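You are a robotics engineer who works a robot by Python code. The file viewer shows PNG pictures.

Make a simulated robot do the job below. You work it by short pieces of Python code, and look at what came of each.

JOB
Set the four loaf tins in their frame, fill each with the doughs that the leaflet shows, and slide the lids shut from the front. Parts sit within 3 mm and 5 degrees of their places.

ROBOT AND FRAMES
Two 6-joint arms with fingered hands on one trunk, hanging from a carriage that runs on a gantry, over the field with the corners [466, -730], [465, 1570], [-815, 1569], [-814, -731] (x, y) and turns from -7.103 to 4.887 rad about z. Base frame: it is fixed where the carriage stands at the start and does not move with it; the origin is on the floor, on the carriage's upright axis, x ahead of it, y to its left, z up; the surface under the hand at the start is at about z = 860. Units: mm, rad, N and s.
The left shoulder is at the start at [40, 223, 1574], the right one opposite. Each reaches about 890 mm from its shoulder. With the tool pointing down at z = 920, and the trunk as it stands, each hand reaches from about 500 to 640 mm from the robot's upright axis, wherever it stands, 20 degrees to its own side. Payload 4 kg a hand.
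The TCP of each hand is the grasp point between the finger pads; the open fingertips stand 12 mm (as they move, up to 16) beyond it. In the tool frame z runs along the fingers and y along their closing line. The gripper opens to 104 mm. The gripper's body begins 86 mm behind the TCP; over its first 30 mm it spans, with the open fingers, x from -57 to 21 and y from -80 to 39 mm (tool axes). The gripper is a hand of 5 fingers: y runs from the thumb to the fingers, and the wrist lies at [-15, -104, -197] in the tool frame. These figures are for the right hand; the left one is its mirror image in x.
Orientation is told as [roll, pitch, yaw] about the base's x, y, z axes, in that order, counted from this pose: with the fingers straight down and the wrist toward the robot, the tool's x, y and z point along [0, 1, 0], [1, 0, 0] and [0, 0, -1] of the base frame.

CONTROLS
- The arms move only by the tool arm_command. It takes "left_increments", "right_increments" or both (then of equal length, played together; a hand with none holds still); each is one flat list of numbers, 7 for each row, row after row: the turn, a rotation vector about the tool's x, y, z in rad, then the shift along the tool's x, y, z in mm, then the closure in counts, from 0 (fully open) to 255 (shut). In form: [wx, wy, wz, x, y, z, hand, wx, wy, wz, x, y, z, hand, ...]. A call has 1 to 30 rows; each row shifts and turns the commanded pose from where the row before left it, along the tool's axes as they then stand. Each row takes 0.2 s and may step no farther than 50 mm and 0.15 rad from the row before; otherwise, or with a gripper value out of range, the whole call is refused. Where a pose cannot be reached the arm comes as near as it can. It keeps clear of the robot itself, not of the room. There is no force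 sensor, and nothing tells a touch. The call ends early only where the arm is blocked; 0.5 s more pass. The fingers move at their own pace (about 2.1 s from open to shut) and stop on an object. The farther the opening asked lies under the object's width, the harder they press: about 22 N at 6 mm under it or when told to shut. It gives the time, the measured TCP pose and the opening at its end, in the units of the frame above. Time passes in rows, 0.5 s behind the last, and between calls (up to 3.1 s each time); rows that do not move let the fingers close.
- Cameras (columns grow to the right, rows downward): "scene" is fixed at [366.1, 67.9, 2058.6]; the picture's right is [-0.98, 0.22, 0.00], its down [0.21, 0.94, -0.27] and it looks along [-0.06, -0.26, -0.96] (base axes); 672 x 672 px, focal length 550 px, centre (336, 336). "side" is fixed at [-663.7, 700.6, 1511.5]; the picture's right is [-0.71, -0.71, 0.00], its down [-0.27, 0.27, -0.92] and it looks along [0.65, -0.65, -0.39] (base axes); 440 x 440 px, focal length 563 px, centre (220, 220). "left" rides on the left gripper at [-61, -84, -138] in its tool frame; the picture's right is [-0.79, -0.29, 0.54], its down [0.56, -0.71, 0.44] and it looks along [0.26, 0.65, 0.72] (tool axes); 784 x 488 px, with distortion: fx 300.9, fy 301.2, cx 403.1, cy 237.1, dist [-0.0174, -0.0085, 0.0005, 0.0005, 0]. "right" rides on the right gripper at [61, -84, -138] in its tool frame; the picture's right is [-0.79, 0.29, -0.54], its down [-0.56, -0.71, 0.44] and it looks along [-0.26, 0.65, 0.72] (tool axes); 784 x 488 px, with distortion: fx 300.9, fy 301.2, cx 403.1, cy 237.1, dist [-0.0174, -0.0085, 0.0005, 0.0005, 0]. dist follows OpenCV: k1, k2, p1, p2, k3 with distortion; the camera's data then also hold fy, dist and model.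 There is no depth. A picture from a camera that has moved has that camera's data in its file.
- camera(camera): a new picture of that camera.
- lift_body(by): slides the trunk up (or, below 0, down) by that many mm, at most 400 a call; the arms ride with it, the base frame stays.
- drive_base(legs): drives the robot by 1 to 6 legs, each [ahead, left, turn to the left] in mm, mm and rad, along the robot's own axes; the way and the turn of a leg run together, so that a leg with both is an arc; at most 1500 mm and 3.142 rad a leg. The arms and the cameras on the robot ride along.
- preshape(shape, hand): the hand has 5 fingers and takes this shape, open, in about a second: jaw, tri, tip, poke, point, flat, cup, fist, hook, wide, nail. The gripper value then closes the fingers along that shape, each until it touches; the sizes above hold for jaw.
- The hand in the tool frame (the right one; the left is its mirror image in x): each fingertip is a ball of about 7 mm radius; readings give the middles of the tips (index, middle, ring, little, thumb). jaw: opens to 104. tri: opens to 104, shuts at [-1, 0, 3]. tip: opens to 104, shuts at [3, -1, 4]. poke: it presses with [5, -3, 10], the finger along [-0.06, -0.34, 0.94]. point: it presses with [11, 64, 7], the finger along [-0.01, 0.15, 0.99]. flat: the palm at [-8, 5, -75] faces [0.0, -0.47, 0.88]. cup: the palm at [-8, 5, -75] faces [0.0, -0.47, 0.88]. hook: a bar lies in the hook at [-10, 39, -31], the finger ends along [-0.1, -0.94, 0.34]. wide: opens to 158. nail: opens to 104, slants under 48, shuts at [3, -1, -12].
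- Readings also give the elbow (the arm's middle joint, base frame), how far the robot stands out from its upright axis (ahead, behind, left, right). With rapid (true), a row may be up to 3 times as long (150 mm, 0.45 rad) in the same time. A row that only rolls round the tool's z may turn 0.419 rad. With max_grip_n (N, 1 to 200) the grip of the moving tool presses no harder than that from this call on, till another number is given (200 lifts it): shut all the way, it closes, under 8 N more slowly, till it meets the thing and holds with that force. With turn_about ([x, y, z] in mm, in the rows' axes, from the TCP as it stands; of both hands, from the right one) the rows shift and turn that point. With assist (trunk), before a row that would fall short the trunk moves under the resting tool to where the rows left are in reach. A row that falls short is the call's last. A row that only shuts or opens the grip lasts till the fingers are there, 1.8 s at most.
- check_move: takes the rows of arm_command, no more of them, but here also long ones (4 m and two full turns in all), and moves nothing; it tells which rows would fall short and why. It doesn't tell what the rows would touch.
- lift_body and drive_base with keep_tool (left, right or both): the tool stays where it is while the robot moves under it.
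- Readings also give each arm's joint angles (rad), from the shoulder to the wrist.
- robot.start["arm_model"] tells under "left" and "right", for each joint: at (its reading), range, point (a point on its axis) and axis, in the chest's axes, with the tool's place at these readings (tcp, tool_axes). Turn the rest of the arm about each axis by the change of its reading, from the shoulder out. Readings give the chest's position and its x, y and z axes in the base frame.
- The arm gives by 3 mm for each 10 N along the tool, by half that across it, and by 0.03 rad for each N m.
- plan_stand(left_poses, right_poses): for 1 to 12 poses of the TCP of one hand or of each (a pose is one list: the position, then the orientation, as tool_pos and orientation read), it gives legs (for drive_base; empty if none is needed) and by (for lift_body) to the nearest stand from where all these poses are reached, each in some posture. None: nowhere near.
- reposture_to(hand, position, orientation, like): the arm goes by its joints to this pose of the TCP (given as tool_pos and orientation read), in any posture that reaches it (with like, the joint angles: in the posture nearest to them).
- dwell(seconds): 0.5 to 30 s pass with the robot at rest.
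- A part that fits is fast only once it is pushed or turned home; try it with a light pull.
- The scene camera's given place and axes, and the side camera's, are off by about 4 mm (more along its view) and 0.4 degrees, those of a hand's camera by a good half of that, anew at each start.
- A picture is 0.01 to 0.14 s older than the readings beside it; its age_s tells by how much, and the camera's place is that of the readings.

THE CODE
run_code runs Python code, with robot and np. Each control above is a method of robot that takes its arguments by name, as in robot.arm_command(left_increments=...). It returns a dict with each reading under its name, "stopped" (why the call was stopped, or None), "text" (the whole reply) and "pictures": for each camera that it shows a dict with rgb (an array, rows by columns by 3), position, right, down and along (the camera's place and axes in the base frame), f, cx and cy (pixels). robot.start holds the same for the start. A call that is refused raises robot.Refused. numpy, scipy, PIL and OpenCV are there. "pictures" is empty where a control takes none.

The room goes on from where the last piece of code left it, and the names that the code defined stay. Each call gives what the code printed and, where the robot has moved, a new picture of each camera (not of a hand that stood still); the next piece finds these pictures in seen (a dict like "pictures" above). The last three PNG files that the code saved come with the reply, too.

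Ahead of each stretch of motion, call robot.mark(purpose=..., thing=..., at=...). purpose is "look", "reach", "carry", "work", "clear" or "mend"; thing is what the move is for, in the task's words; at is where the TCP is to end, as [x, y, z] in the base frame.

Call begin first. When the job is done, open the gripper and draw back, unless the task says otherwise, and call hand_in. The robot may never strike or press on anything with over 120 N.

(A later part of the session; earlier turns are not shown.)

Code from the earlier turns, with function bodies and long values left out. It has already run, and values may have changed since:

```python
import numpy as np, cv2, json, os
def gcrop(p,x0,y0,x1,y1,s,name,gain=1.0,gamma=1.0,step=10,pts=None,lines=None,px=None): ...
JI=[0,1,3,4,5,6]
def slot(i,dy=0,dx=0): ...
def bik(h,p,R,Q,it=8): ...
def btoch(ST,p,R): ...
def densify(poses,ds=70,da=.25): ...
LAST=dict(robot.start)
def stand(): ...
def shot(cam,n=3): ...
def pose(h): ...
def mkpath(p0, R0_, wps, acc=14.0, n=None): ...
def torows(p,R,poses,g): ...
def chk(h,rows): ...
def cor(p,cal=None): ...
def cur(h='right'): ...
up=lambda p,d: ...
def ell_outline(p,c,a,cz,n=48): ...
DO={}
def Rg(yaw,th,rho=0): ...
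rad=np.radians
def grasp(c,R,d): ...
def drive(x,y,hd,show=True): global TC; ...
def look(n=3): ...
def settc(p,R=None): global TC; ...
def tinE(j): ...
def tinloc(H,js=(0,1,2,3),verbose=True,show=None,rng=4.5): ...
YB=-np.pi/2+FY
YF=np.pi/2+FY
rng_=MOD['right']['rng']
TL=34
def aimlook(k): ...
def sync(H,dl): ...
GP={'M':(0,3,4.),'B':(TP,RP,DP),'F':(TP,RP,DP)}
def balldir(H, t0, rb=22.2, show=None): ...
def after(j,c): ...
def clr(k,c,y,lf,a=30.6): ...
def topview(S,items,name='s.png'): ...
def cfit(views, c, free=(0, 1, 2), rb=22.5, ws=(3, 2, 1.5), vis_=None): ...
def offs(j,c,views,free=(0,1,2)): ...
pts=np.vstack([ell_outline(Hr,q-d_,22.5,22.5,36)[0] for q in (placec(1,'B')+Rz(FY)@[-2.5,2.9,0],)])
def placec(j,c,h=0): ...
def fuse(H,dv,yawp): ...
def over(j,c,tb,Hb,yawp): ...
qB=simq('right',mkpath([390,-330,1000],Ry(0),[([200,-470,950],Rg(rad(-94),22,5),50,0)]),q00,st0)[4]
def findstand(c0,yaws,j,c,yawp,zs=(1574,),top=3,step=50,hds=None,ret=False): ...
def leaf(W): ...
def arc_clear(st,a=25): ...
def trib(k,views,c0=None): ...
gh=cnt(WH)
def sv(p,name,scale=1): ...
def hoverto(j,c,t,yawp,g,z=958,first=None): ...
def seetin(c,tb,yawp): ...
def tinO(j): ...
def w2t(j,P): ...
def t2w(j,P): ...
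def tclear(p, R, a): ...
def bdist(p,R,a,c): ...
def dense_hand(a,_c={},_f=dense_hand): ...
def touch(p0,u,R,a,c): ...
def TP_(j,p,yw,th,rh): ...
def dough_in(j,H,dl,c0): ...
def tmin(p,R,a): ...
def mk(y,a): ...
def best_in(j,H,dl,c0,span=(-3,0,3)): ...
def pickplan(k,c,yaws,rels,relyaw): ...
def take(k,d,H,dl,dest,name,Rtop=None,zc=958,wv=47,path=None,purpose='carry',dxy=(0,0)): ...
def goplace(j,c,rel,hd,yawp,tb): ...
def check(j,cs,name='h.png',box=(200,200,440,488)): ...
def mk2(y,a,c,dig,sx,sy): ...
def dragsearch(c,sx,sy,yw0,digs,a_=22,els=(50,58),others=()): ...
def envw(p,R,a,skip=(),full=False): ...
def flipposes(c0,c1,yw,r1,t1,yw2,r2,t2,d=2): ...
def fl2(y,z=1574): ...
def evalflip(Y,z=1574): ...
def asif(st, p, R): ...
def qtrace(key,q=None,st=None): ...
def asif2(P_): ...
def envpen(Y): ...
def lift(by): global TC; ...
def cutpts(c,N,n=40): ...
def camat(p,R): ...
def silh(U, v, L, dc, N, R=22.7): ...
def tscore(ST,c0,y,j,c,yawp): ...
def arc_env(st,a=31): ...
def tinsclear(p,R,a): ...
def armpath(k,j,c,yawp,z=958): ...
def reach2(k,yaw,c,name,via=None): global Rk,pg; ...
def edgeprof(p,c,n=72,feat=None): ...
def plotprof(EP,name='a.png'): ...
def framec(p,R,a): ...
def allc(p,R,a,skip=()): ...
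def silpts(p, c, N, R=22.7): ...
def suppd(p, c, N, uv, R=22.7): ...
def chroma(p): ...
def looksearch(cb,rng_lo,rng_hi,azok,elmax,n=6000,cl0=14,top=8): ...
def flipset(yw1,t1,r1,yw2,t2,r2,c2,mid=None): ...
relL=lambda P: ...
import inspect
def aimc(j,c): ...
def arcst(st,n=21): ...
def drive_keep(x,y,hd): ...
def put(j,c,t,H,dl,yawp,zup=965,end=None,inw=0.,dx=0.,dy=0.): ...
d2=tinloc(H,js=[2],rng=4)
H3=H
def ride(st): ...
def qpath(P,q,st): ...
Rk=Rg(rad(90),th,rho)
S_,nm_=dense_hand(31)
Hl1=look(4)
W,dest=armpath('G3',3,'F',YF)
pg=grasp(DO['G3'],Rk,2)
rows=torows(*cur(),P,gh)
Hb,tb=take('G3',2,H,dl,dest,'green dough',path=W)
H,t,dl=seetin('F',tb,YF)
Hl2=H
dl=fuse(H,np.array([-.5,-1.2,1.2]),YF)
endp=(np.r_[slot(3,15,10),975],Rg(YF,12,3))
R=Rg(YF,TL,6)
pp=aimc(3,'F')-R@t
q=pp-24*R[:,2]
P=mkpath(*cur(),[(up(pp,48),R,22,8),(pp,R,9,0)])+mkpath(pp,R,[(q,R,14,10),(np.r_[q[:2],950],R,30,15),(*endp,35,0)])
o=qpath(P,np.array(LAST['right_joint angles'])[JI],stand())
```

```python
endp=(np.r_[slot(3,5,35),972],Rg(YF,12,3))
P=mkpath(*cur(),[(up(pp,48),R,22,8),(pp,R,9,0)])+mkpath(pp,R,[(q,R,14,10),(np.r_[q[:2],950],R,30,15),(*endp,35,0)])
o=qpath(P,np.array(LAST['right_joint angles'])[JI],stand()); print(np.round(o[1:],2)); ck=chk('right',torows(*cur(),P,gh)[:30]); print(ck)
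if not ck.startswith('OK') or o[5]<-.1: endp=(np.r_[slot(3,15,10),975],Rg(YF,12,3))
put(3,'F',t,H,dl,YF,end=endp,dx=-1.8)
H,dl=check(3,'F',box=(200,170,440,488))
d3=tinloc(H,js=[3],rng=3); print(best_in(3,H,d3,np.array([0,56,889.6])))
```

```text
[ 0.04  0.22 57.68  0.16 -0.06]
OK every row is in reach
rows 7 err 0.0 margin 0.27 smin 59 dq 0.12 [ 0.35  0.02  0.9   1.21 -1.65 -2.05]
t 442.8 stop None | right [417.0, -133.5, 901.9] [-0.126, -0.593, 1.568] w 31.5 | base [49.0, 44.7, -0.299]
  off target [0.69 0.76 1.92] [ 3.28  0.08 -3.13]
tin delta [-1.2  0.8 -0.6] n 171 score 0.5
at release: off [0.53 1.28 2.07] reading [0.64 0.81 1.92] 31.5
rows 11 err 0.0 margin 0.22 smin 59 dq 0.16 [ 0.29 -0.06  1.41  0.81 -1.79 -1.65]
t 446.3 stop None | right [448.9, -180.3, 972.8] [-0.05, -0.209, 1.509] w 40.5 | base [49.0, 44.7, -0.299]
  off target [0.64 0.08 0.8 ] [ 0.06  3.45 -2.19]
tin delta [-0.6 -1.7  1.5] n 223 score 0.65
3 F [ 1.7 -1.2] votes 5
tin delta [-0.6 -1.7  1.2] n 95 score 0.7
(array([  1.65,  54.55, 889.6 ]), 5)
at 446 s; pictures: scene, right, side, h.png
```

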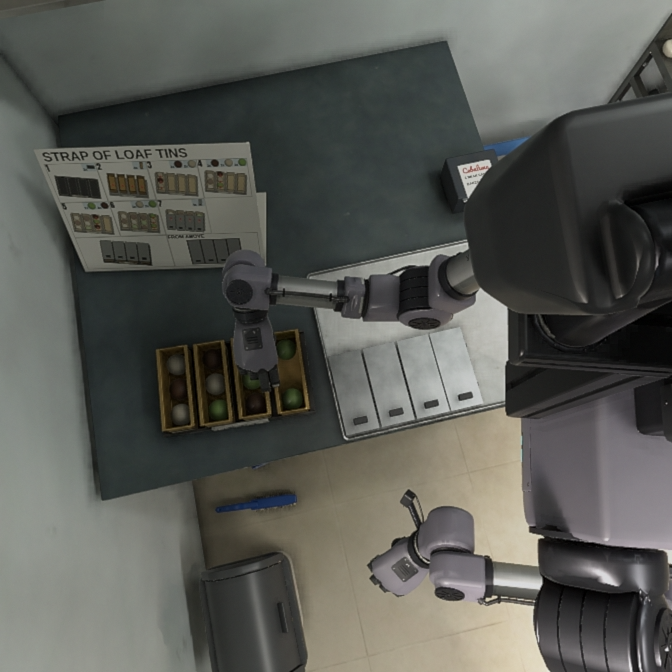

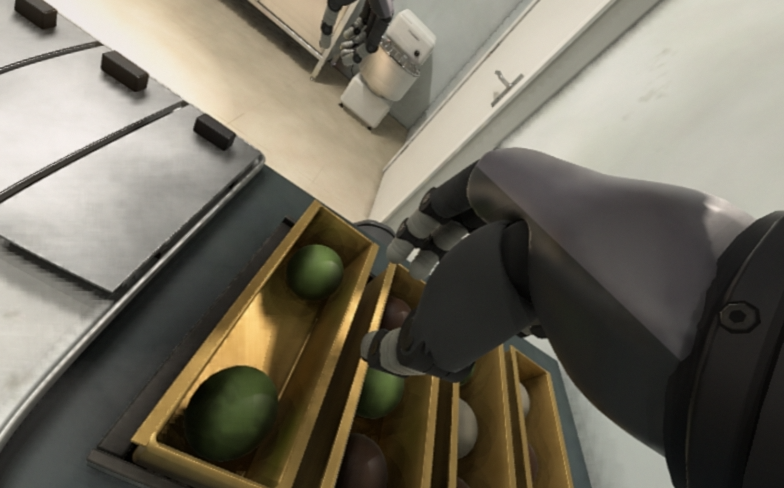

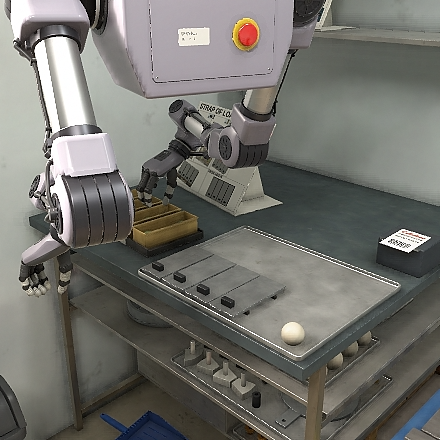

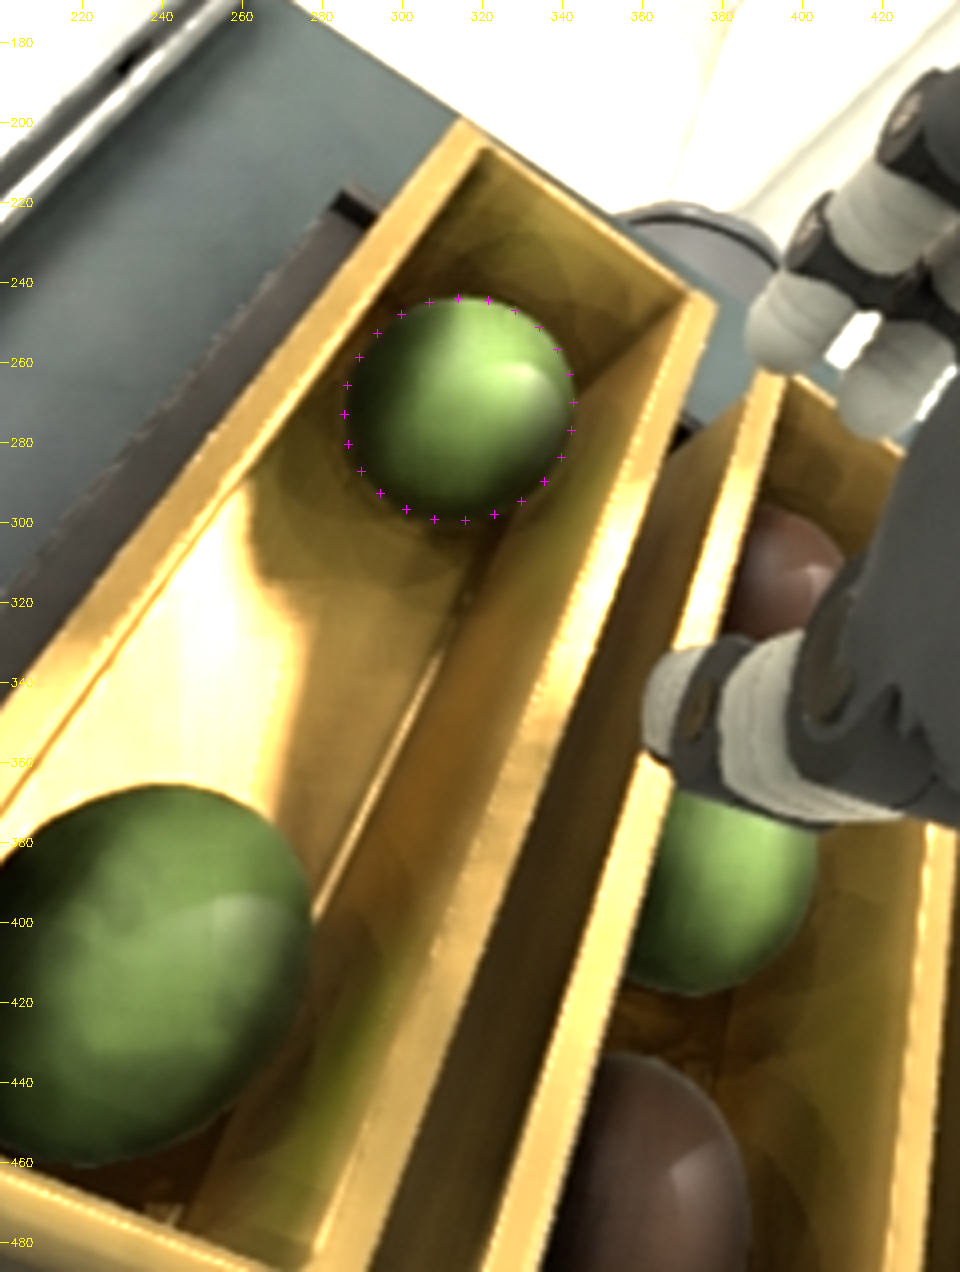

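```python
H4=H; dl4=dl.copy(); print(best_in(3,H,d3,np.array([0,-56,889.6])))
Hl3=look(6); print(cor(Hl3)['position'],cor(Hl1)['position'],cor(Hl2)['position'])
gcrop(cor(Hl3),0,200,170,330,9,'a.png',gain=1.4)
gcrop(cor(Hl1),330,370,420,488,10,'b.png',gain=2.5)
gcrop(cor(Hl2),0,330,150,440,10,'c.png',gain=1.6)
```

```text
(array([  0.32, -55.44, 889.6 ]), 4)
[ 377.82 -287.16 1086.31] [ -73.72 -234.68  997.3 ] [ 341.77 -260.35 1049.98]
at 446 s; pictures: a.png, b.png, c.png
```

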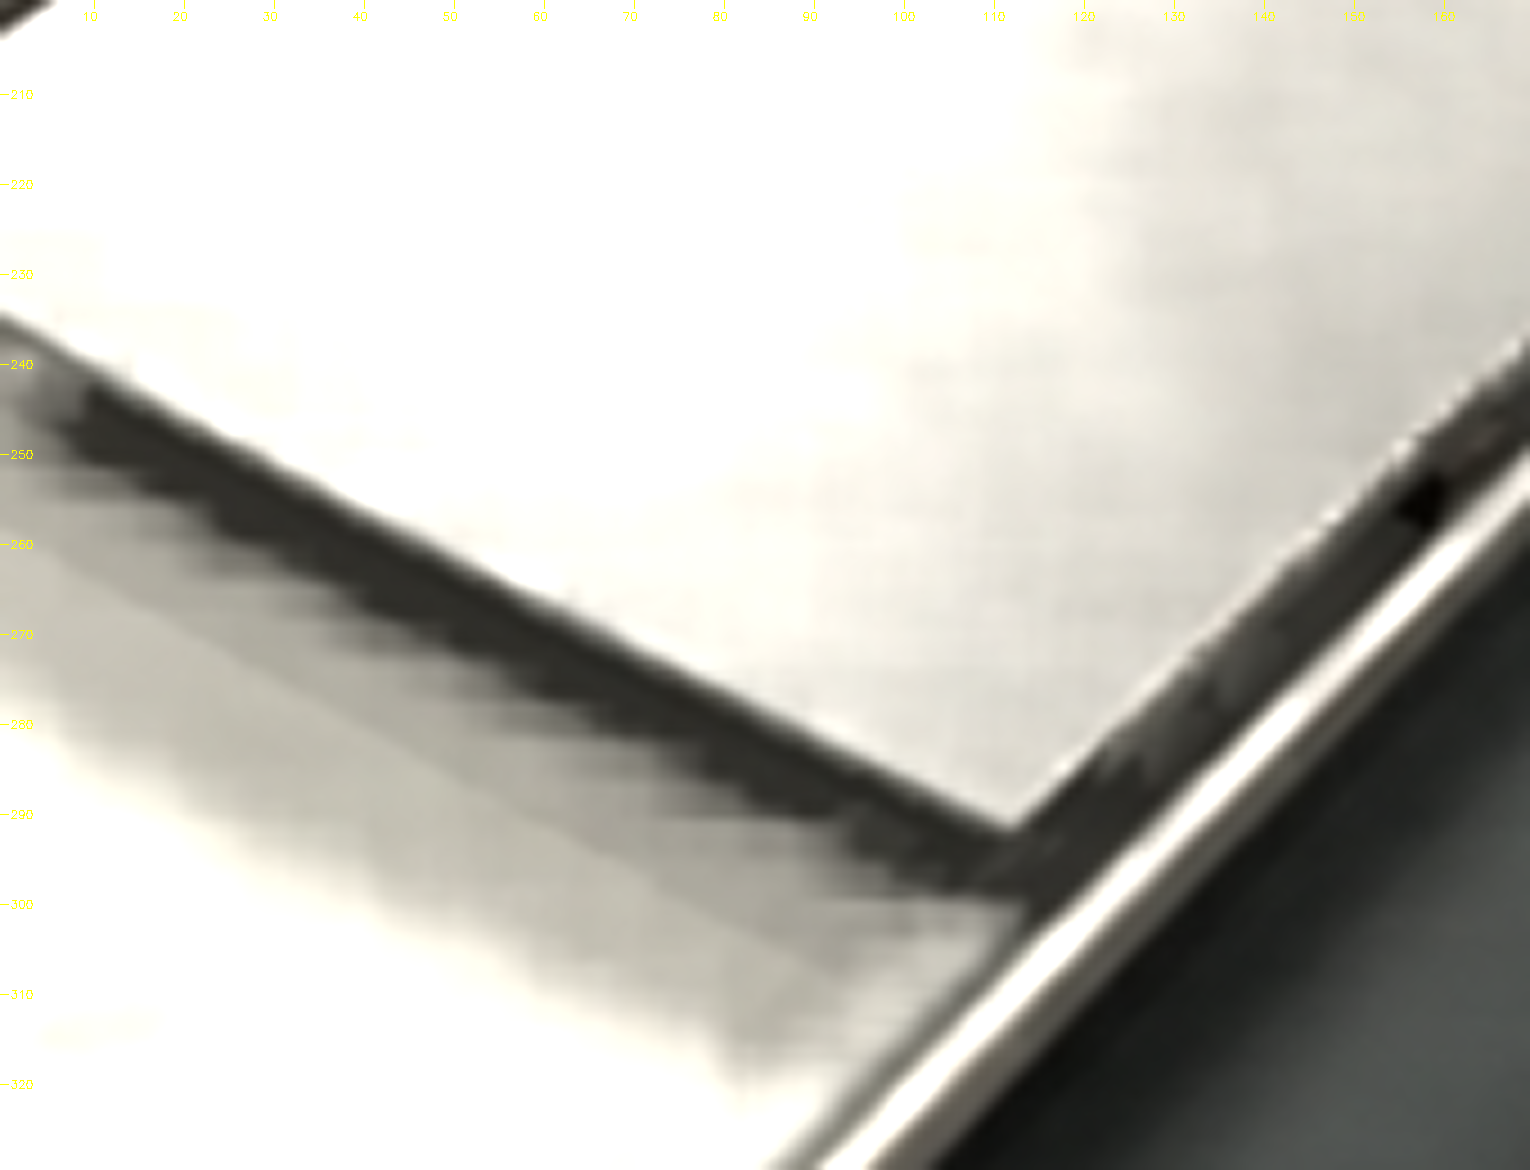

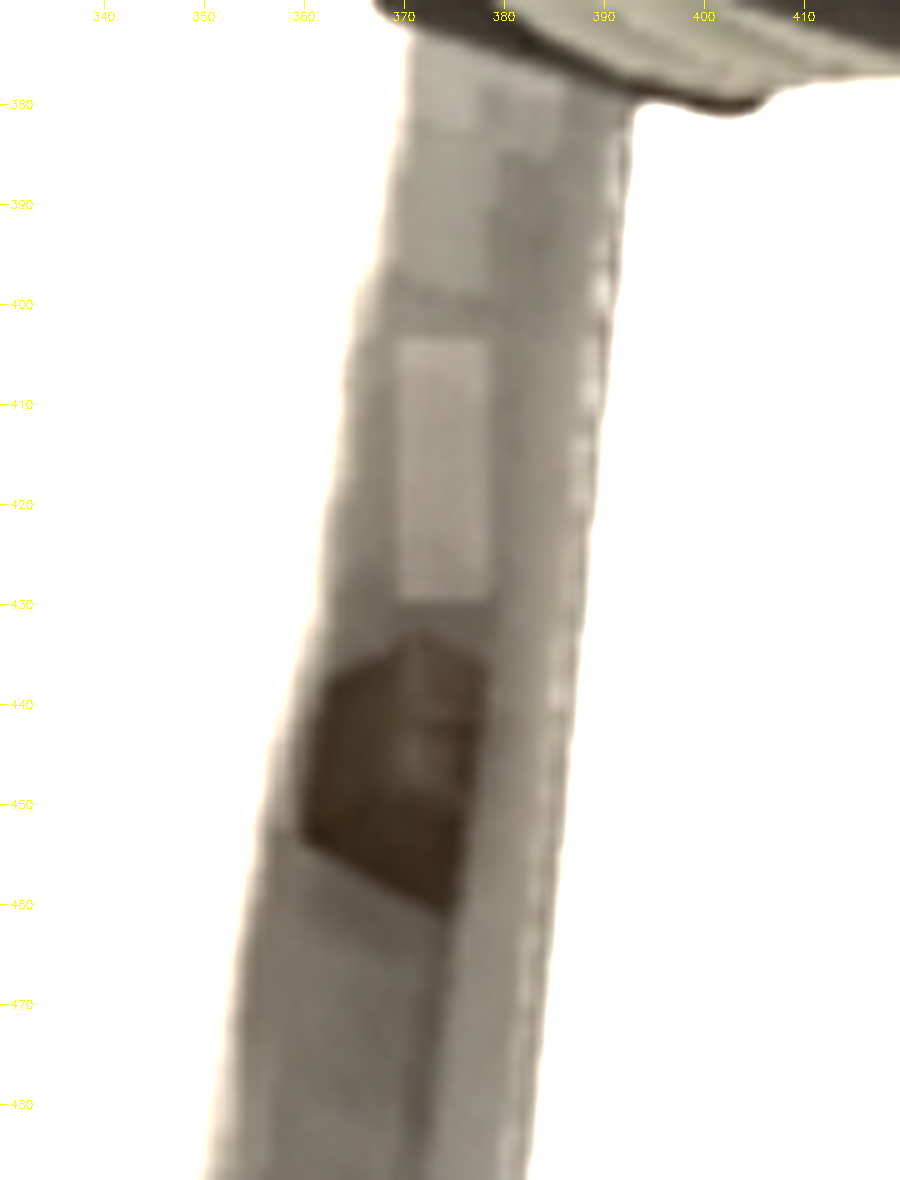

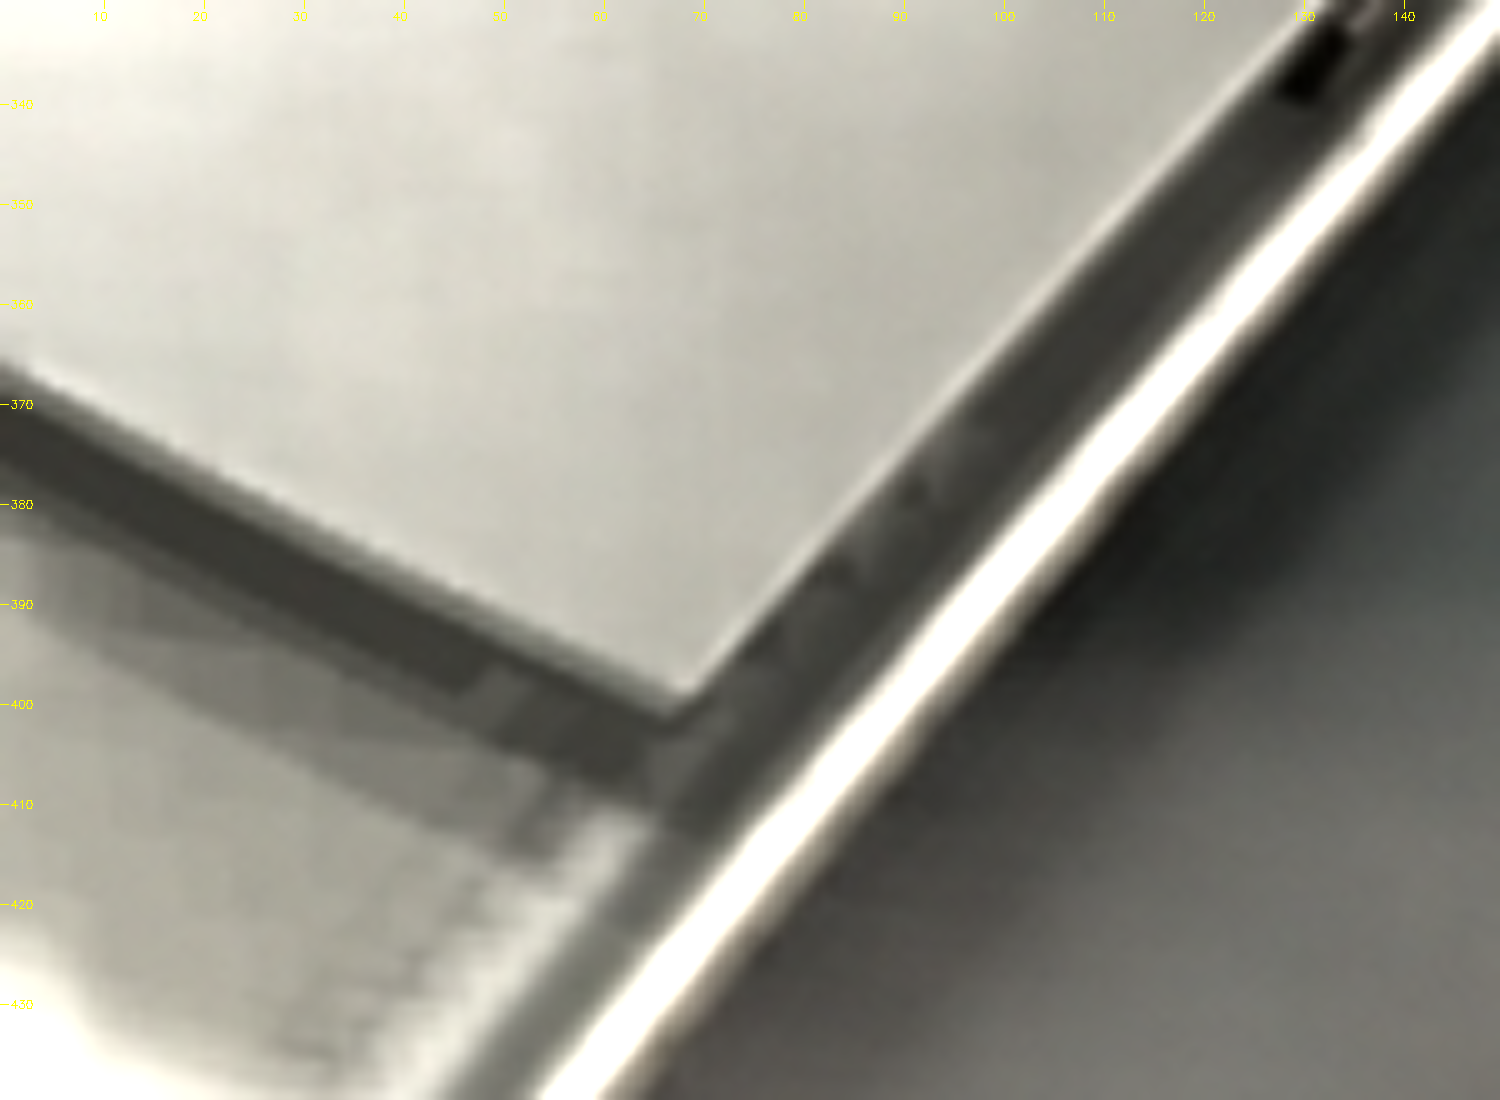

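```python
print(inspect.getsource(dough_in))
def rayin(j,H,dl,c):
    o=w2t(j,cor(H)['position']+dl); u=c-o; return o,u/np.linalg.norm(u)
def tri2(rays):
    A=sum(np.eye(3)-np.outer(u,u) for o,u in rays); b=sum((np.eye(3)-np.outer(u,u))@o for o,u in rays); x=np.linalg.solve(A,b)
    return x,[round(float(np.linalg.norm(np.cross(x-o,u))),2) for o,u in rays]
dA=tinloc(H3,js=[3],rng=3); cA=best_in(3,H3,dA,np.array([0,-56,889.6]))[0]; dB=tinloc(Hl3,js=[3],rng=3,show='t.png'); cB=best_in(3,Hl3,dB,np.array([0,-56,889.6]))[0]
print(cA,cB,rayin(3,H3,dA,cA),rayin(3,Hl3,dB,cB),tri2([rayin(3,H3,dA,cA),rayin(3,Hl3,dB,cB)]))
d2=tinloc(Hl3,js=[2,3],rng=3)
for c,y in (('B',-56),('M',0)): print(c,best_in(2,Hl3,d2,np.array([0,y,889.6])))
pts=np.vstack([ell_outline(Hl3,t2w(2,np.array(c))-d2,22.7,22.6,32)[0] for c in ([1.2,-58,889.6],[1.45,1,889.6])]+[ell_outline(Hl3,t2w(3,cB)-dB,22.7,22.6,32)[0]])
gcrop(cor(Hl3),170,350,420,488,6,'h.png',pts=pts,gain=2.2)
```

```text
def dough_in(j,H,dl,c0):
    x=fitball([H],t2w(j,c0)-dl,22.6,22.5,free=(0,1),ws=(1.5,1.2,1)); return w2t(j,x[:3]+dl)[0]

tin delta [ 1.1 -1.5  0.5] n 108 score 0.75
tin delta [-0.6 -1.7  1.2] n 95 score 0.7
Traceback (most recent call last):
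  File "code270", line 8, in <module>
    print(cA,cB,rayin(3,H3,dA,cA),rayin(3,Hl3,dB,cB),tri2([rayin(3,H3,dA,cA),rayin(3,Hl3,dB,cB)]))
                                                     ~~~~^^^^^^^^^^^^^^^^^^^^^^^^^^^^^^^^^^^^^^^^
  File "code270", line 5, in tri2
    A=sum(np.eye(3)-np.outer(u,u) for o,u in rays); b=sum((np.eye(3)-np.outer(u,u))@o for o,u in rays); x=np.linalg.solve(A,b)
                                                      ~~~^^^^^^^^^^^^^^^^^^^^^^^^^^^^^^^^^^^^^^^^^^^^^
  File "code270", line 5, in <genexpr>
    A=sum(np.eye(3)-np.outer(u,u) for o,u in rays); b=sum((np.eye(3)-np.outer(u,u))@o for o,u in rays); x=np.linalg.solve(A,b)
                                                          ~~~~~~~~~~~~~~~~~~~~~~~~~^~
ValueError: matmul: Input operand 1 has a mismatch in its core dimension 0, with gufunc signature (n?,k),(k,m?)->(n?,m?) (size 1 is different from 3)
at 446 s; pictures: t.png
```

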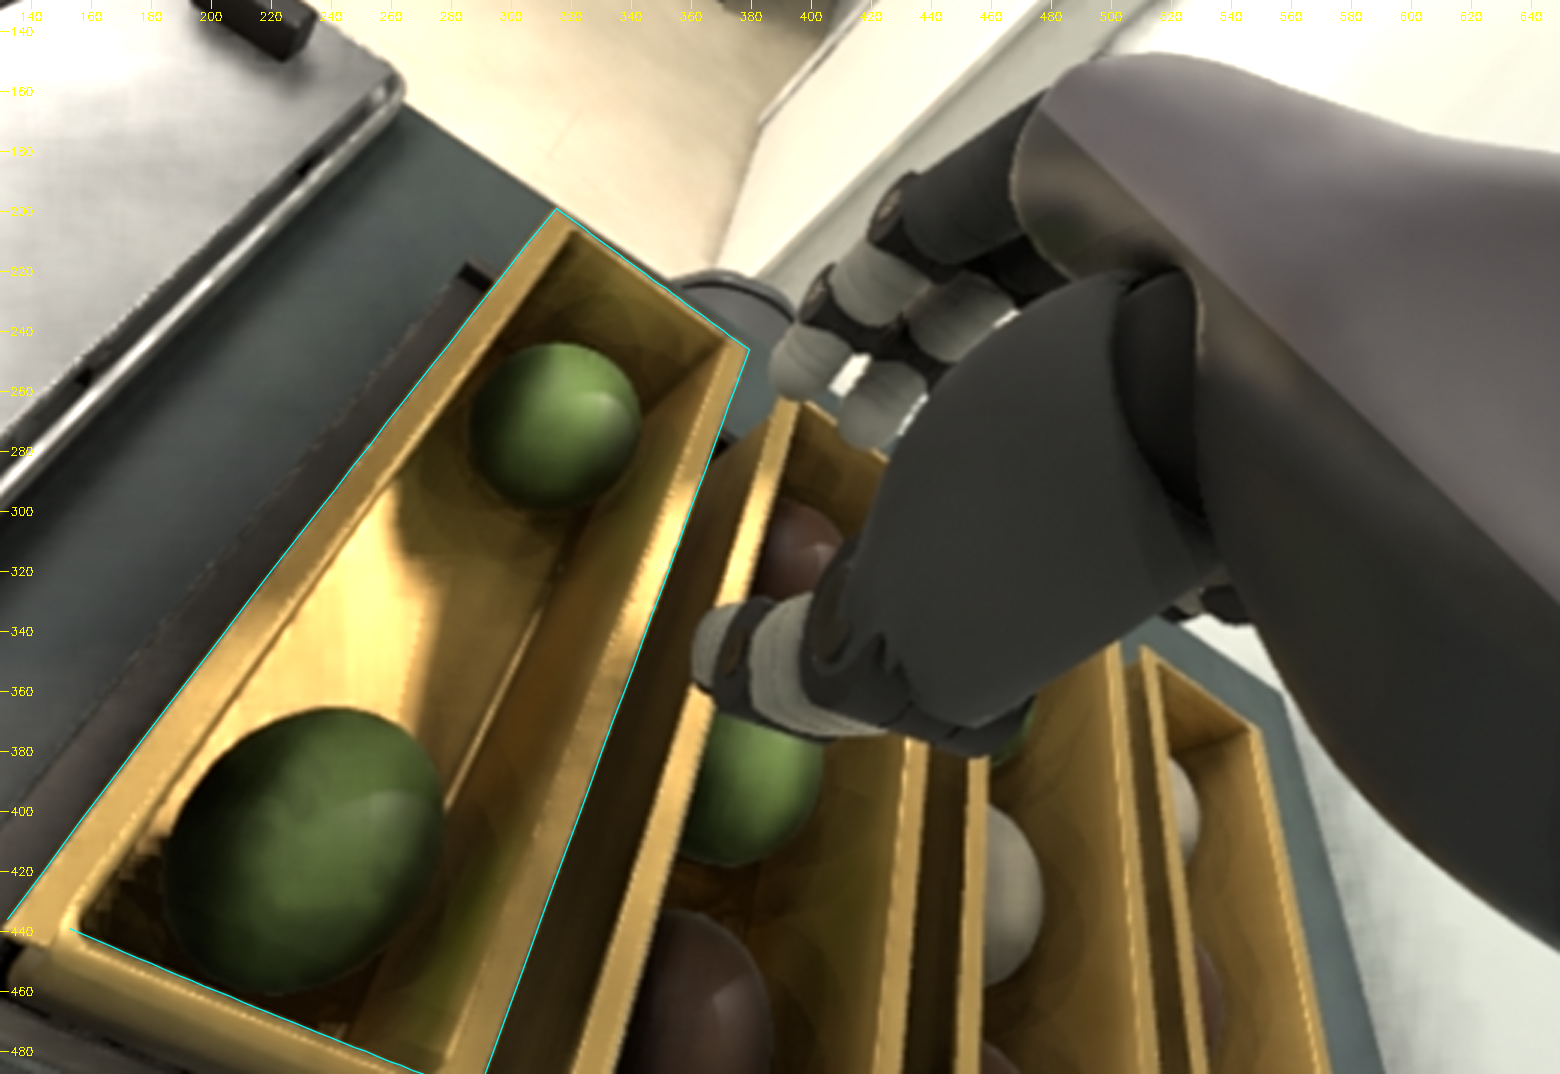

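```python
def rayin(j,H,dl,c):
    o=np.ravel(w2t(j,cor(H)['position']+dl)); u=c-o; return o,u/np.linalg.norm(u)
print(cA,cB,rayin(3,H3,dA,cA),rayin(3,Hl3,dB,cB),tri2([rayin(3,H3,dA,cA),rayin(3,Hl3,dB,cB)]))
d2=tinloc(Hl3,js=[2,3],rng=3)
for c,y in (('B',-56),('M',0)): print(c,best_in(2,Hl3,d2,np.array([0,y,889.6])))
pts=np.vstack([ell_outline(Hl3,t2w(2,np.array(c))-d2,22.7,22.6,32)[0] for c in ([1.2,-58,889.6],[1.45,1,889.6])]+[ell_outline(Hl3,t2w(3,cB)-dB,22.7,22.6,32)[0]])
gcrop(cor(Hl3),170,350,420,488,6,'h.png',pts=pts,gain=2.2)
```

```text
[  0.72 -53.69 889.6 ] [  0.31 -55.43 889.6 ] (array([  19.08,  108.67, 1085.61]), array([-0.07, -0.64, -0.77])) (array([ -29.78, -108.88, 1087.51]), array([ 0.15,  0.26, -0.96])) (array([  0.56, -55.  , 888.01]), [0.01, 0.01])
tin delta [-0.6 -1.8  1.4] n 120 score 0.73
B (array([  0.39, -59.16, 889.6 ]), 3)
M (array([  0.72,  -1.45, 889.6 ]), 4)
at 446 s; pictures: h.png
```

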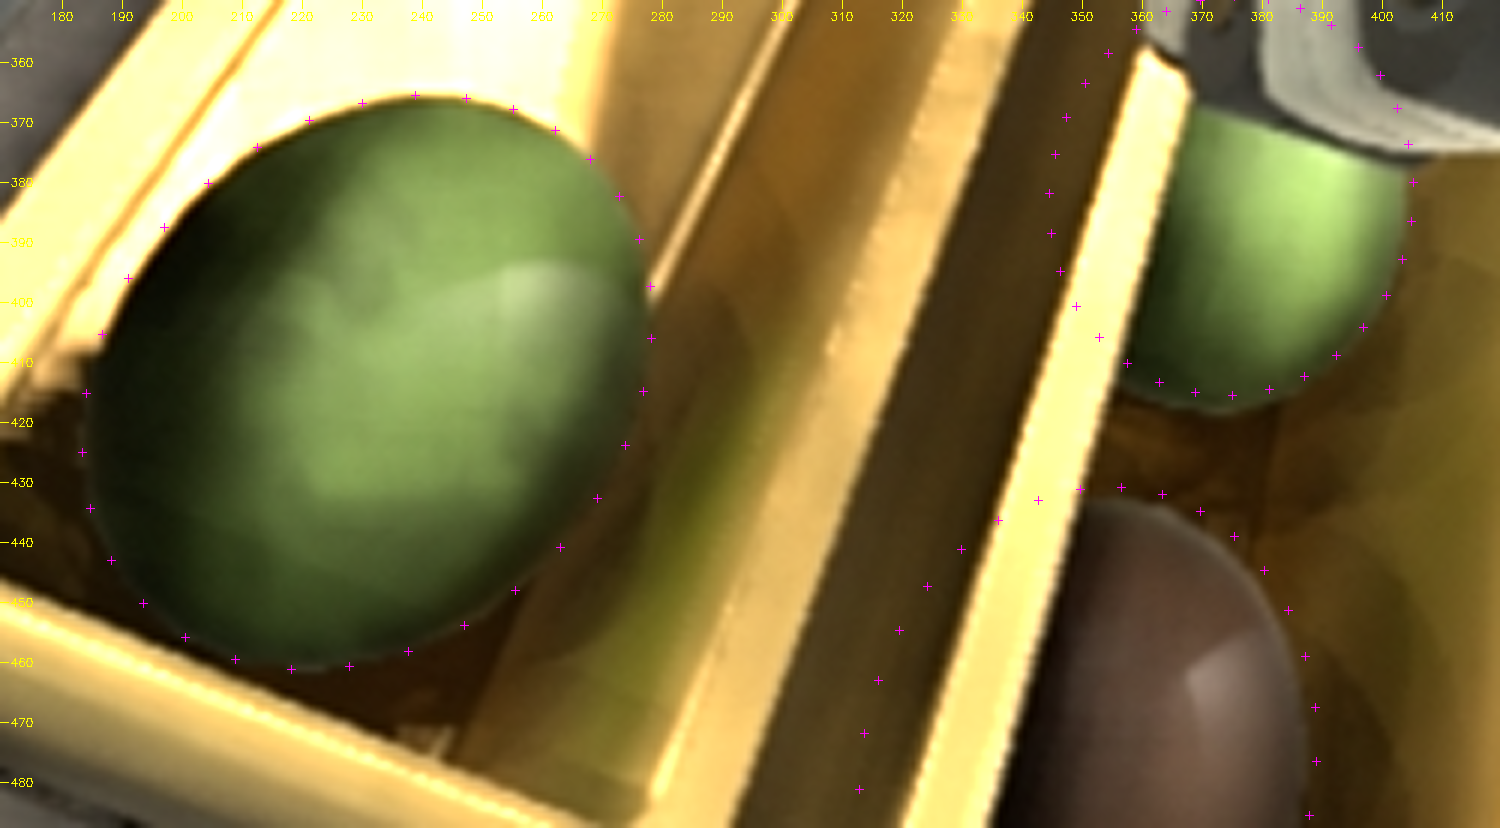

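```python
ZD=888.2
def pscore(ST,poses,seed=None):
    seed=qB if seed is None else seed
    Q,e,s,P=bik('right',*btoch(ST,*poses[0]),np.tile(seed,(len(ST),1)),25); ok=(e<1)&(Q[:,4]<-.15); sc=s.copy(); mg=np.full(len(Q),9.); q2=Q[:,1].copy()
    idx=np.where(ok)[0]; Q=Q[idx]; out=np.zeros(len(ST)); v=np.full(len(idx),1e3)
    for p,R in densify(poses,60,.2):
        if not len(idx): break
        Qn,e,s,P=bik('right',*btoch(ST[idx],p,R),Q,5); ok=(e<1.5)&(abs(Qn-Q).max(1)<.6); Q=Qn
        v=np.minimum(v,np.minimum(np.minimum(s,400*np.minimum(Q-rng_[:,0],rng_[:,1]-Q).min(1)),(Q[:,1]+.2)*400)); ok&=v>20
        idx,Q,v=idx[ok],Q[ok],v[ok]
    out[idx]=v; return out
KX=[287,209,131,53]
def lidposes(i,j,th=10):
    R0_=Rg(rad(-90),th,0); R1_=Rg(YB,th,0)
    return [(np.r_[slot(j,66,0),942],R1_),(np.r_[slot(j,255,0),945],R1_),(np.array([KX[i],-20,960.]),R0_),(np.array([KX[i],-48,890.]),R0_)]
ST=np.array([(x,y,h,z) for x in np.arange(0,461,46) for y in np.arange(250,751,50) for h in np.arange(-1.4,.21,.2) for z in (1500,)])
SC={}
for i,j in [(0,0),(1,1),(2,2),(3,3),(0,3),(0,1),(1,0)]:
    a=SC[i,j]=pscore(ST,lidposes(i,j)); o=np.argsort(-a)[:4]; print(i,j,[(round(a[k]),ST[k,:3].round(2).tolist()) for k in o])
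aw={y:tscore(ST,DO['W4'],y,3,'M',YB) for y in (-110,-125,-140,-160)}
for y in aw:
    v=np.minimum(aw[y],SC[3,3]); o=np.argsort(-v)[:3]; print(y,[(round(v[k]),ST[k,:3].round(2).tolist()) for k in o])
for ks in [[(3,3),(2,2)],[(1,1),(0,0)],[(3,3),(2,2),(1,1)],[(3,3),(2,2),(1,1),(0,0)]]:
    v=np.min([SC[k] for k in ks],0); o=np.argsort(-v)[:3]; print(ks,[(round(v[k]),ST[k,:3].round(2).tolist()) for k in o])
```

```text
0 0 [(86, [138.0, 400.0, 0.2]), (74, [184.0, 450.0, -0.0]), (70, [138.0, 450.0, 0.2]), (67, [92.0, 350.0, 0.2])]
1 1 [(80, [46.0, 400.0, 0.2]), (70, [92.0, 450.0, -0.0]), (69, [138.0, 450.0, -0.0]), (66, [46.0, 350.0, 0.2])]
2 2 [(80, [0.0, 400.0, 0.2]), (70, [46.0, 500.0, -0.0]), (65, [46.0, 450.0, -0.0]), (64, [0.0, 450.0, -0.0])]
3 3 [(63, [138.0, 600.0, -0.4]), (62, [46.0, 550.0, -0.2]), (50, [0.0, 450.0, -0.0]), (49, [46.0, 600.0, -0.2])]
0 3 [(111, [0.0, 450.0, 0.2]), (111, [46.0, 450.0, 0.2]), (109, [138.0, 500.0, -0.0]), (109, [92.0, 450.0, 0.2])]
0 1 [(103, [92.0, 400.0, 0.2]), (98, [138.0, 400.0, 0.2]), (91, [184.0, 500.0, -0.0]), (90, [92.0, 450.0, 0.2])]
1 0 [(52, [92.0, 350.0, 0.2]), (51, [92.0, 400.0, 0.2]), (42, [138.0, 400.0, -0.0]), (36, [230.0, 500.0, -0.2])]
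-110 [(0, [322.0, 350.0, -0.0]), (0, [322.0, 400.0, -0.0]), (0, [322.0, 400.0, -0.2])]
-125 [(0, [322.0, 350.0, -0.6]), (0, [322.0, 400.0, -0.4]), (0, [322.0, 400.0, -0.6])]
-140 [(0, [322.0, 350.0, -0.4]), (0, [322.0, 400.0, -0.2]), (0, [322.0, 400.0, -0.4])]
-160 [(0, [322.0, 350.0, -0.6]), (0, [322.0, 400.0, -0.4]), (0, [322.0, 400.0, -0.6])]
[(3, 3), (2, 2)] [(50, [0.0, 450.0, -0.0]), (34, [46.0, 500.0, -0.2]), (33, [0.0, 500.0, -0.0])]
[(1, 1), (0, 0)] [(51, [92.0, 400.0, 0.2]), (51, [92.0, 350.0, 0.2]), (36, [230.0, 500.0, -0.2])]
[(3, 3), (2, 2), (1, 1)] [(0, [0.0, 250.0, -1.4]), (0, [0.0, 250.0, -1.2]), (0, [0.0, 250.0, -1.0])]
[(3, 3), (2, 2), (1, 1), (0, 0)] [(0, [0.0, 250.0, -1.4]), (0, [0.0, 250.0, -1.2]), (0, [0.0, 250.0, -1.0])]
at 446 s; pictures: none, as the robot has not moved
```

```python
ST=np.array([(x,y,h,z) for x in np.arange(-250,461,50) for y in np.arange(150,701,50) for h in np.arange(-1.2,.81,.2) for z in (1500,)])
aw={y:tscore(ST,DO['W4'],y,3,'M',YB) for y in (-125,-140,-160,-180)}
for y in aw:
    v=aw[y]; cost=np.linalg.norm(ST[:,:2]-[49,45],axis=1)+np.linalg.norm(ST[:,:2]-[100,420],axis=1)+300*(abs(ST[:,2]+.3)+abs(ST[:,2]-.2))
    o=[k for k in np.argsort(cost) if v[k]>55][:3]; print(y,[(round(v[k]),round(cost[k]),ST[k,:3].round(2).tolist()) for k in o])
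ST2=np.array([(x,y,h,z) for x in np.arange(-200,201,40) for y in np.arange(250,551,50) for h in np.arange(0,.91,.15) for z in (1500,)])
SC={}
for i,j in [(0,0),(1,1),(2,2),(3,3)]:
    a=SC[i,j]=pscore(ST2,lidposes(i,j)); o=np.argsort(-a)[:3]; print(i,j,[(round(a[k]),ST2[k,:3].round(2).tolist()) for k in o])
for ks in [[(3,3),(2,2)],[(1,1),(0,0)],[(3,3),(2,2),(1,1)],[(3,3),(2,2),(1,1),(0,0)]]:
    v=np.min([SC[k] for k in ks],0); o=np.argsort(-v)[:3]; print(ks,[(round(v[k]),ST2[k,:3].round(2).tolist()) for k in o])
```

```text
-125 [(61, 1378, [350.0, 500.0, -1.0])]
-140 [(62, 1378, [350.0, 500.0, -1.0]), (63, 1455, [400.0, 500.0, -1.0]), (58, 1536, [450.0, 500.0, -1.0])]
-160 [(59, 601, [50.0, 350.0, -0.4]), (60, 619, [50.0, 400.0, -0.4]), (62, 1378, [350.0, 500.0, -1.0])]
-180 [(57, 1320, [350.0, 550.0, -0.8]), (62, 1378, [350.0, 500.0, -1.0]), (62, 1407, [400.0, 450.0, -1.0])]
0 0 [(91, [160.0, 400.0, 0.15]), (81, [120.0, 400.0, 0.3]), (80, [120.0, 350.0, 0.3])]
1 1 [(86, [80.0, 400.0, 0.15]), (83, [40.0, 400.0, 0.3]), (81, [40.0, 350.0, 0.3])]
2 2 [(86, [-40.0, 400.0, 0.3]), (82, [0.0, 400.0, 0.15]), (82, [-40.0, 350.0, 0.3])]
3 3 [(87, [-120.0, 400.0, 0.3]), (83, [-120.0, 350.0, 0.3]), (79, [-80.0, 450.0, 0.15])]
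[(3, 3), (2, 2)] [(64, [-80.0, 350.0, 0.3]), (58, [-120.0, 350.0, 0.45]), (56, [-40.0, 400.0, 0.15])]
[(1, 1), (0, 0)] [(62, [80.0, 350.0, 0.3]), (55, [40.0, 350.0, 0.45]), (52, [120.0, 400.0, 0.15])]
[(3, 3), (2, 2), (1, 1)] [(29, [-40.0, 350.0, 0.3]), (0, [200.0, 350.0, 0.0]), (0, [200.0, 350.0, 0.15])]
[(3, 3), (2, 2), (1, 1), (0, 0)] [(0, [-200.0, 250.0, 0.0]), (0, [-200.0, 250.0, 0.15]), (0, [-200.0, 250.0, 0.3])]
at 446 s; pictures: none, as the robot has not moved
```

```python
sync(H4,dl4*.6)
ST=np.array([(x,y,h,1500) for x in np.arange(0,126,25) for y in np.arange(325,451,25) for h in np.arange(-.55,-.24,.05)])
for y in (-150,-160,-170):
    v=tscore(ST,DO['W4'],y,3,'M',YB); o=np.argsort(-v)[:4]; print(y,[(round(v[k]),ST[k,:3].round(2).tolist()) for k in o])
q0=np.array(LAST['right_joint angles'])[JI]; th,rho,d=GP['M']; Rk=Rg(rad(-160),th,rho); pg=grasp(DO['W4'],Rk,d); print(envw(pg,Rk,31,('W4',),full=True))
st=(50,375,-.4); a,A=ride(st); S4=(*st,1500.); print(a,arc_clear(st),arc_env(st)); res=[]
for v1 in [(330,0),(330,-60),(280,-30),(380,-30),(380,30)]:
  for v2 in [(100,-60),(150,-100),(60,-100),(150,-40)]:
    W=[(np.r_[v1,975.],Rg(rad(-5),5,3),45,90),(np.r_[v2,975.],Rg(rad(-100),3,3),45,90),(pg-80*Rk[:,2],Rk,45,40),(pg-24*Rk[:,2],Rk,25,0)]
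    P=mkpath(a,A,W); o=qpath(P,q0,S4)
    if o[1]<1: res.append((round(min(o[3],o[2]*400,(o[5]+.2)*400)),len(P),v1,v2,np.round(o[1:],2).tolist()))
for r in sorted(res)[::-1][:6]: print(r)
```

```text
-150 [(71, [25.0, 350.0, -0.35]), (70, [0.0, 325.0, -0.3]), (63, [0.0, 325.0, -0.25]), (63, [50.0, 375.0, -0.4])]
-160 [(65, [75.0, 375.0, -0.45]), (61, [75.0, 400.0, -0.45]), (60, [50.0, 400.0, -0.4]), (59, [50.0, 350.0, -0.4])]
-170 [(54, [100.0, 425.0, -0.55]), (52, [100.0, 400.0, -0.55]), (50, [100.0, 375.0, -0.5]), (47, [125.0, 375.0, -0.55])]
{'rim': (8.8, 'mid0.0'), 'floor': (11.0, 'idx0.0'), 'lid': (82.9, 'th1.0'), 'box': (341.0, 'cam0.0')}
[421.38 107.57 972.86] 198.9969367860883 (26.6, 'tins', 'th0.0')
(62, 35, (330, -60), (150, -100), [0.04, 0.22, 70.58, 0.21, -0.05])
(62, 35, (330, -60), (100, -60), [0.03, 0.23, 70.9, 0.21, -0.05])
(62, 35, (330, -60), (60, -100), [0.04, 0.22, 69.53, 0.18, -0.05])
(62, 35, (280, -30), (150, -100), [0.04, 0.22, 70.58, 0.21, -0.05])
(62, 35, (280, -30), (100, -60), [0.03, 0.23, 70.9, 0.21, -0.05])
(62, 35, (280, -30), (60, -100), [0.04, 0.22, 69.53, 0.18, -0.05])
at 446 s; pictures: none, as the robot has not moved
```

```python
Rk=Rg(rad(-150),th,rho); pg=grasp(DO['W4'],Rk,d); print(envw(pg,Rk,31,('W4',),full=True))
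st=(25,350,-.35); a,A=ride(st); via=[(np.array([290,-45,975.]),Rg(rad(-5),5,3),45,90),(np.array([100,-70,975.]),Rg(rad(-95),3,3),45,90)]
W=via+[(pg-80*Rk[:,2],Rk,45,40),(pg-24*Rk[:,2],Rk,25,0)]
o=qpath(mkpath(a,A,W),q0,(*st,1500.)); print(np.round(o[1:],2),arc_env(st)); assert o[1]<1 and o[5]>-.1 and o[3]>50
robot.mark(purpose='reach',thing='white dough',at=pg.tolist())
drive(*st)
H=look(1); settc(.5*(H['tool'][0]+pose('right')[0]))
H,dl=reach2('W4',-150,'M','white dough',via=via)
```

```text
{'rim': (9.5, 'mid0.0'), 'floor': (11.0, 'idx0.0'), 'lid': (85.2, 'th1.0'), 'box': (347.1, 'idx2.2')}
[ 0.04  0.23 85.38  0.18 -0.07] (26.6, 'tins', 'th0.0')
t 448.6 stop None stand [  24.    350.1    -0.35 1500.8 ] aim [ 25.   350.    -0.35] meas-cmd [ 2.61 -0.33  0.04] [0.8  2.02 0.07]
(29.5, 'rim', 'mid0.0')
rows 34 err 0.0 margin 0.23 smin 86 dq 0.18 [-0.87  0.27  1.94 -0.2  -1.59  2.46]
t 455.0 stop None | right [-58.6, -65.3, 968.9] [-0.049, -0.014, -2.393] w 46.3 | base [22.2, 352.3, -0.346]
t 456.8 stop None | right [-108.6, -60.6, 912.0] [-0.056, 0.0, -2.614] w 46.3 | base [22.1, 352.3, -0.346]
  off target [-0.79  0.72  0.93] [3.15 1.83 3.99]
delta [ 0.2  -0.67 -0.41] r [22.76] reading-picture [1.16 0.76 0.99]
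at 457 s; pictures: scene, right, left, side, h.png
```

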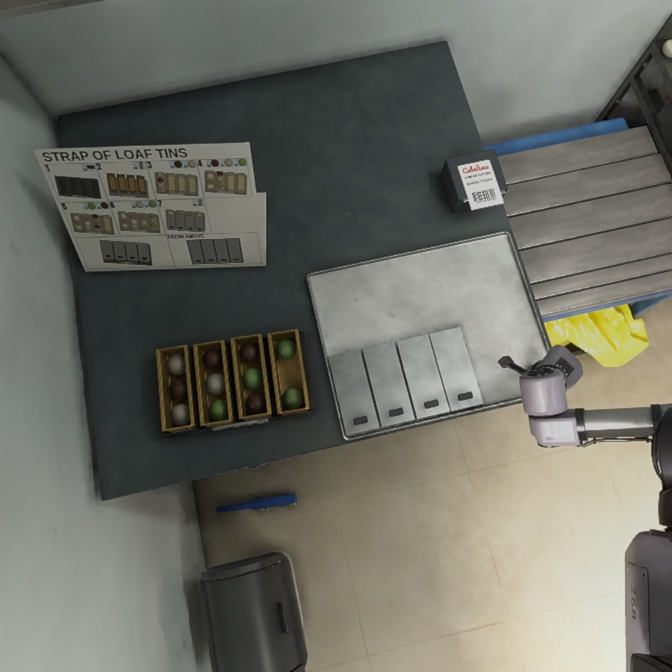

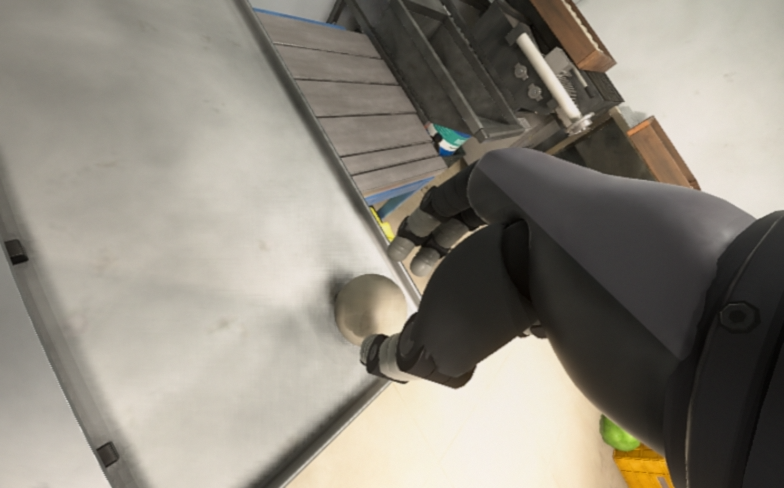

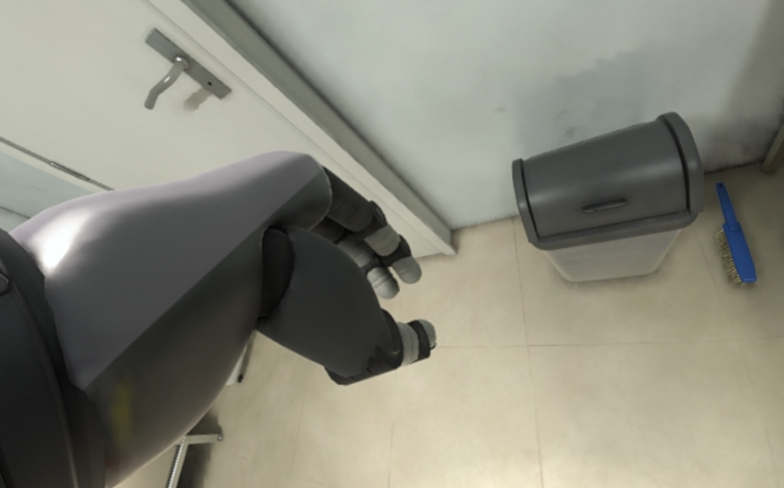

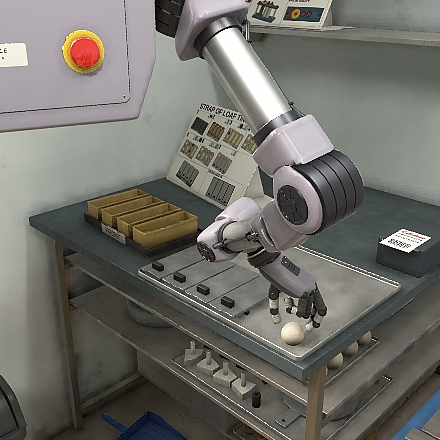

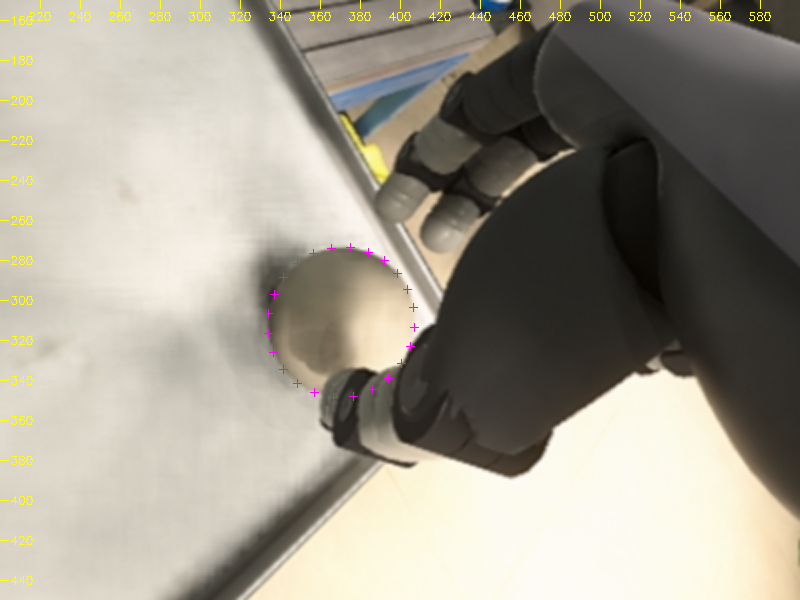

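```python
Hw,dlw=H,dl
Sc=shot('scene',24); Sd=shot('side',16)
LN=[tinE(j)[k] for j in range(4) for k in ('foL','foR','eoF','eoB')]
pts=np.vstack([ell_outline(Sc,t2w(j,np.array([0,y,ZD])),22.7,22.6,16)[0] for j in range(4) for y in (-56,0,56)])
gcrop(cor(Sc),150,322,315,440,9,'h.png',pts=pts,lines=LN,gain=2)
```

```text
at 457 s; pictures: h.png
```

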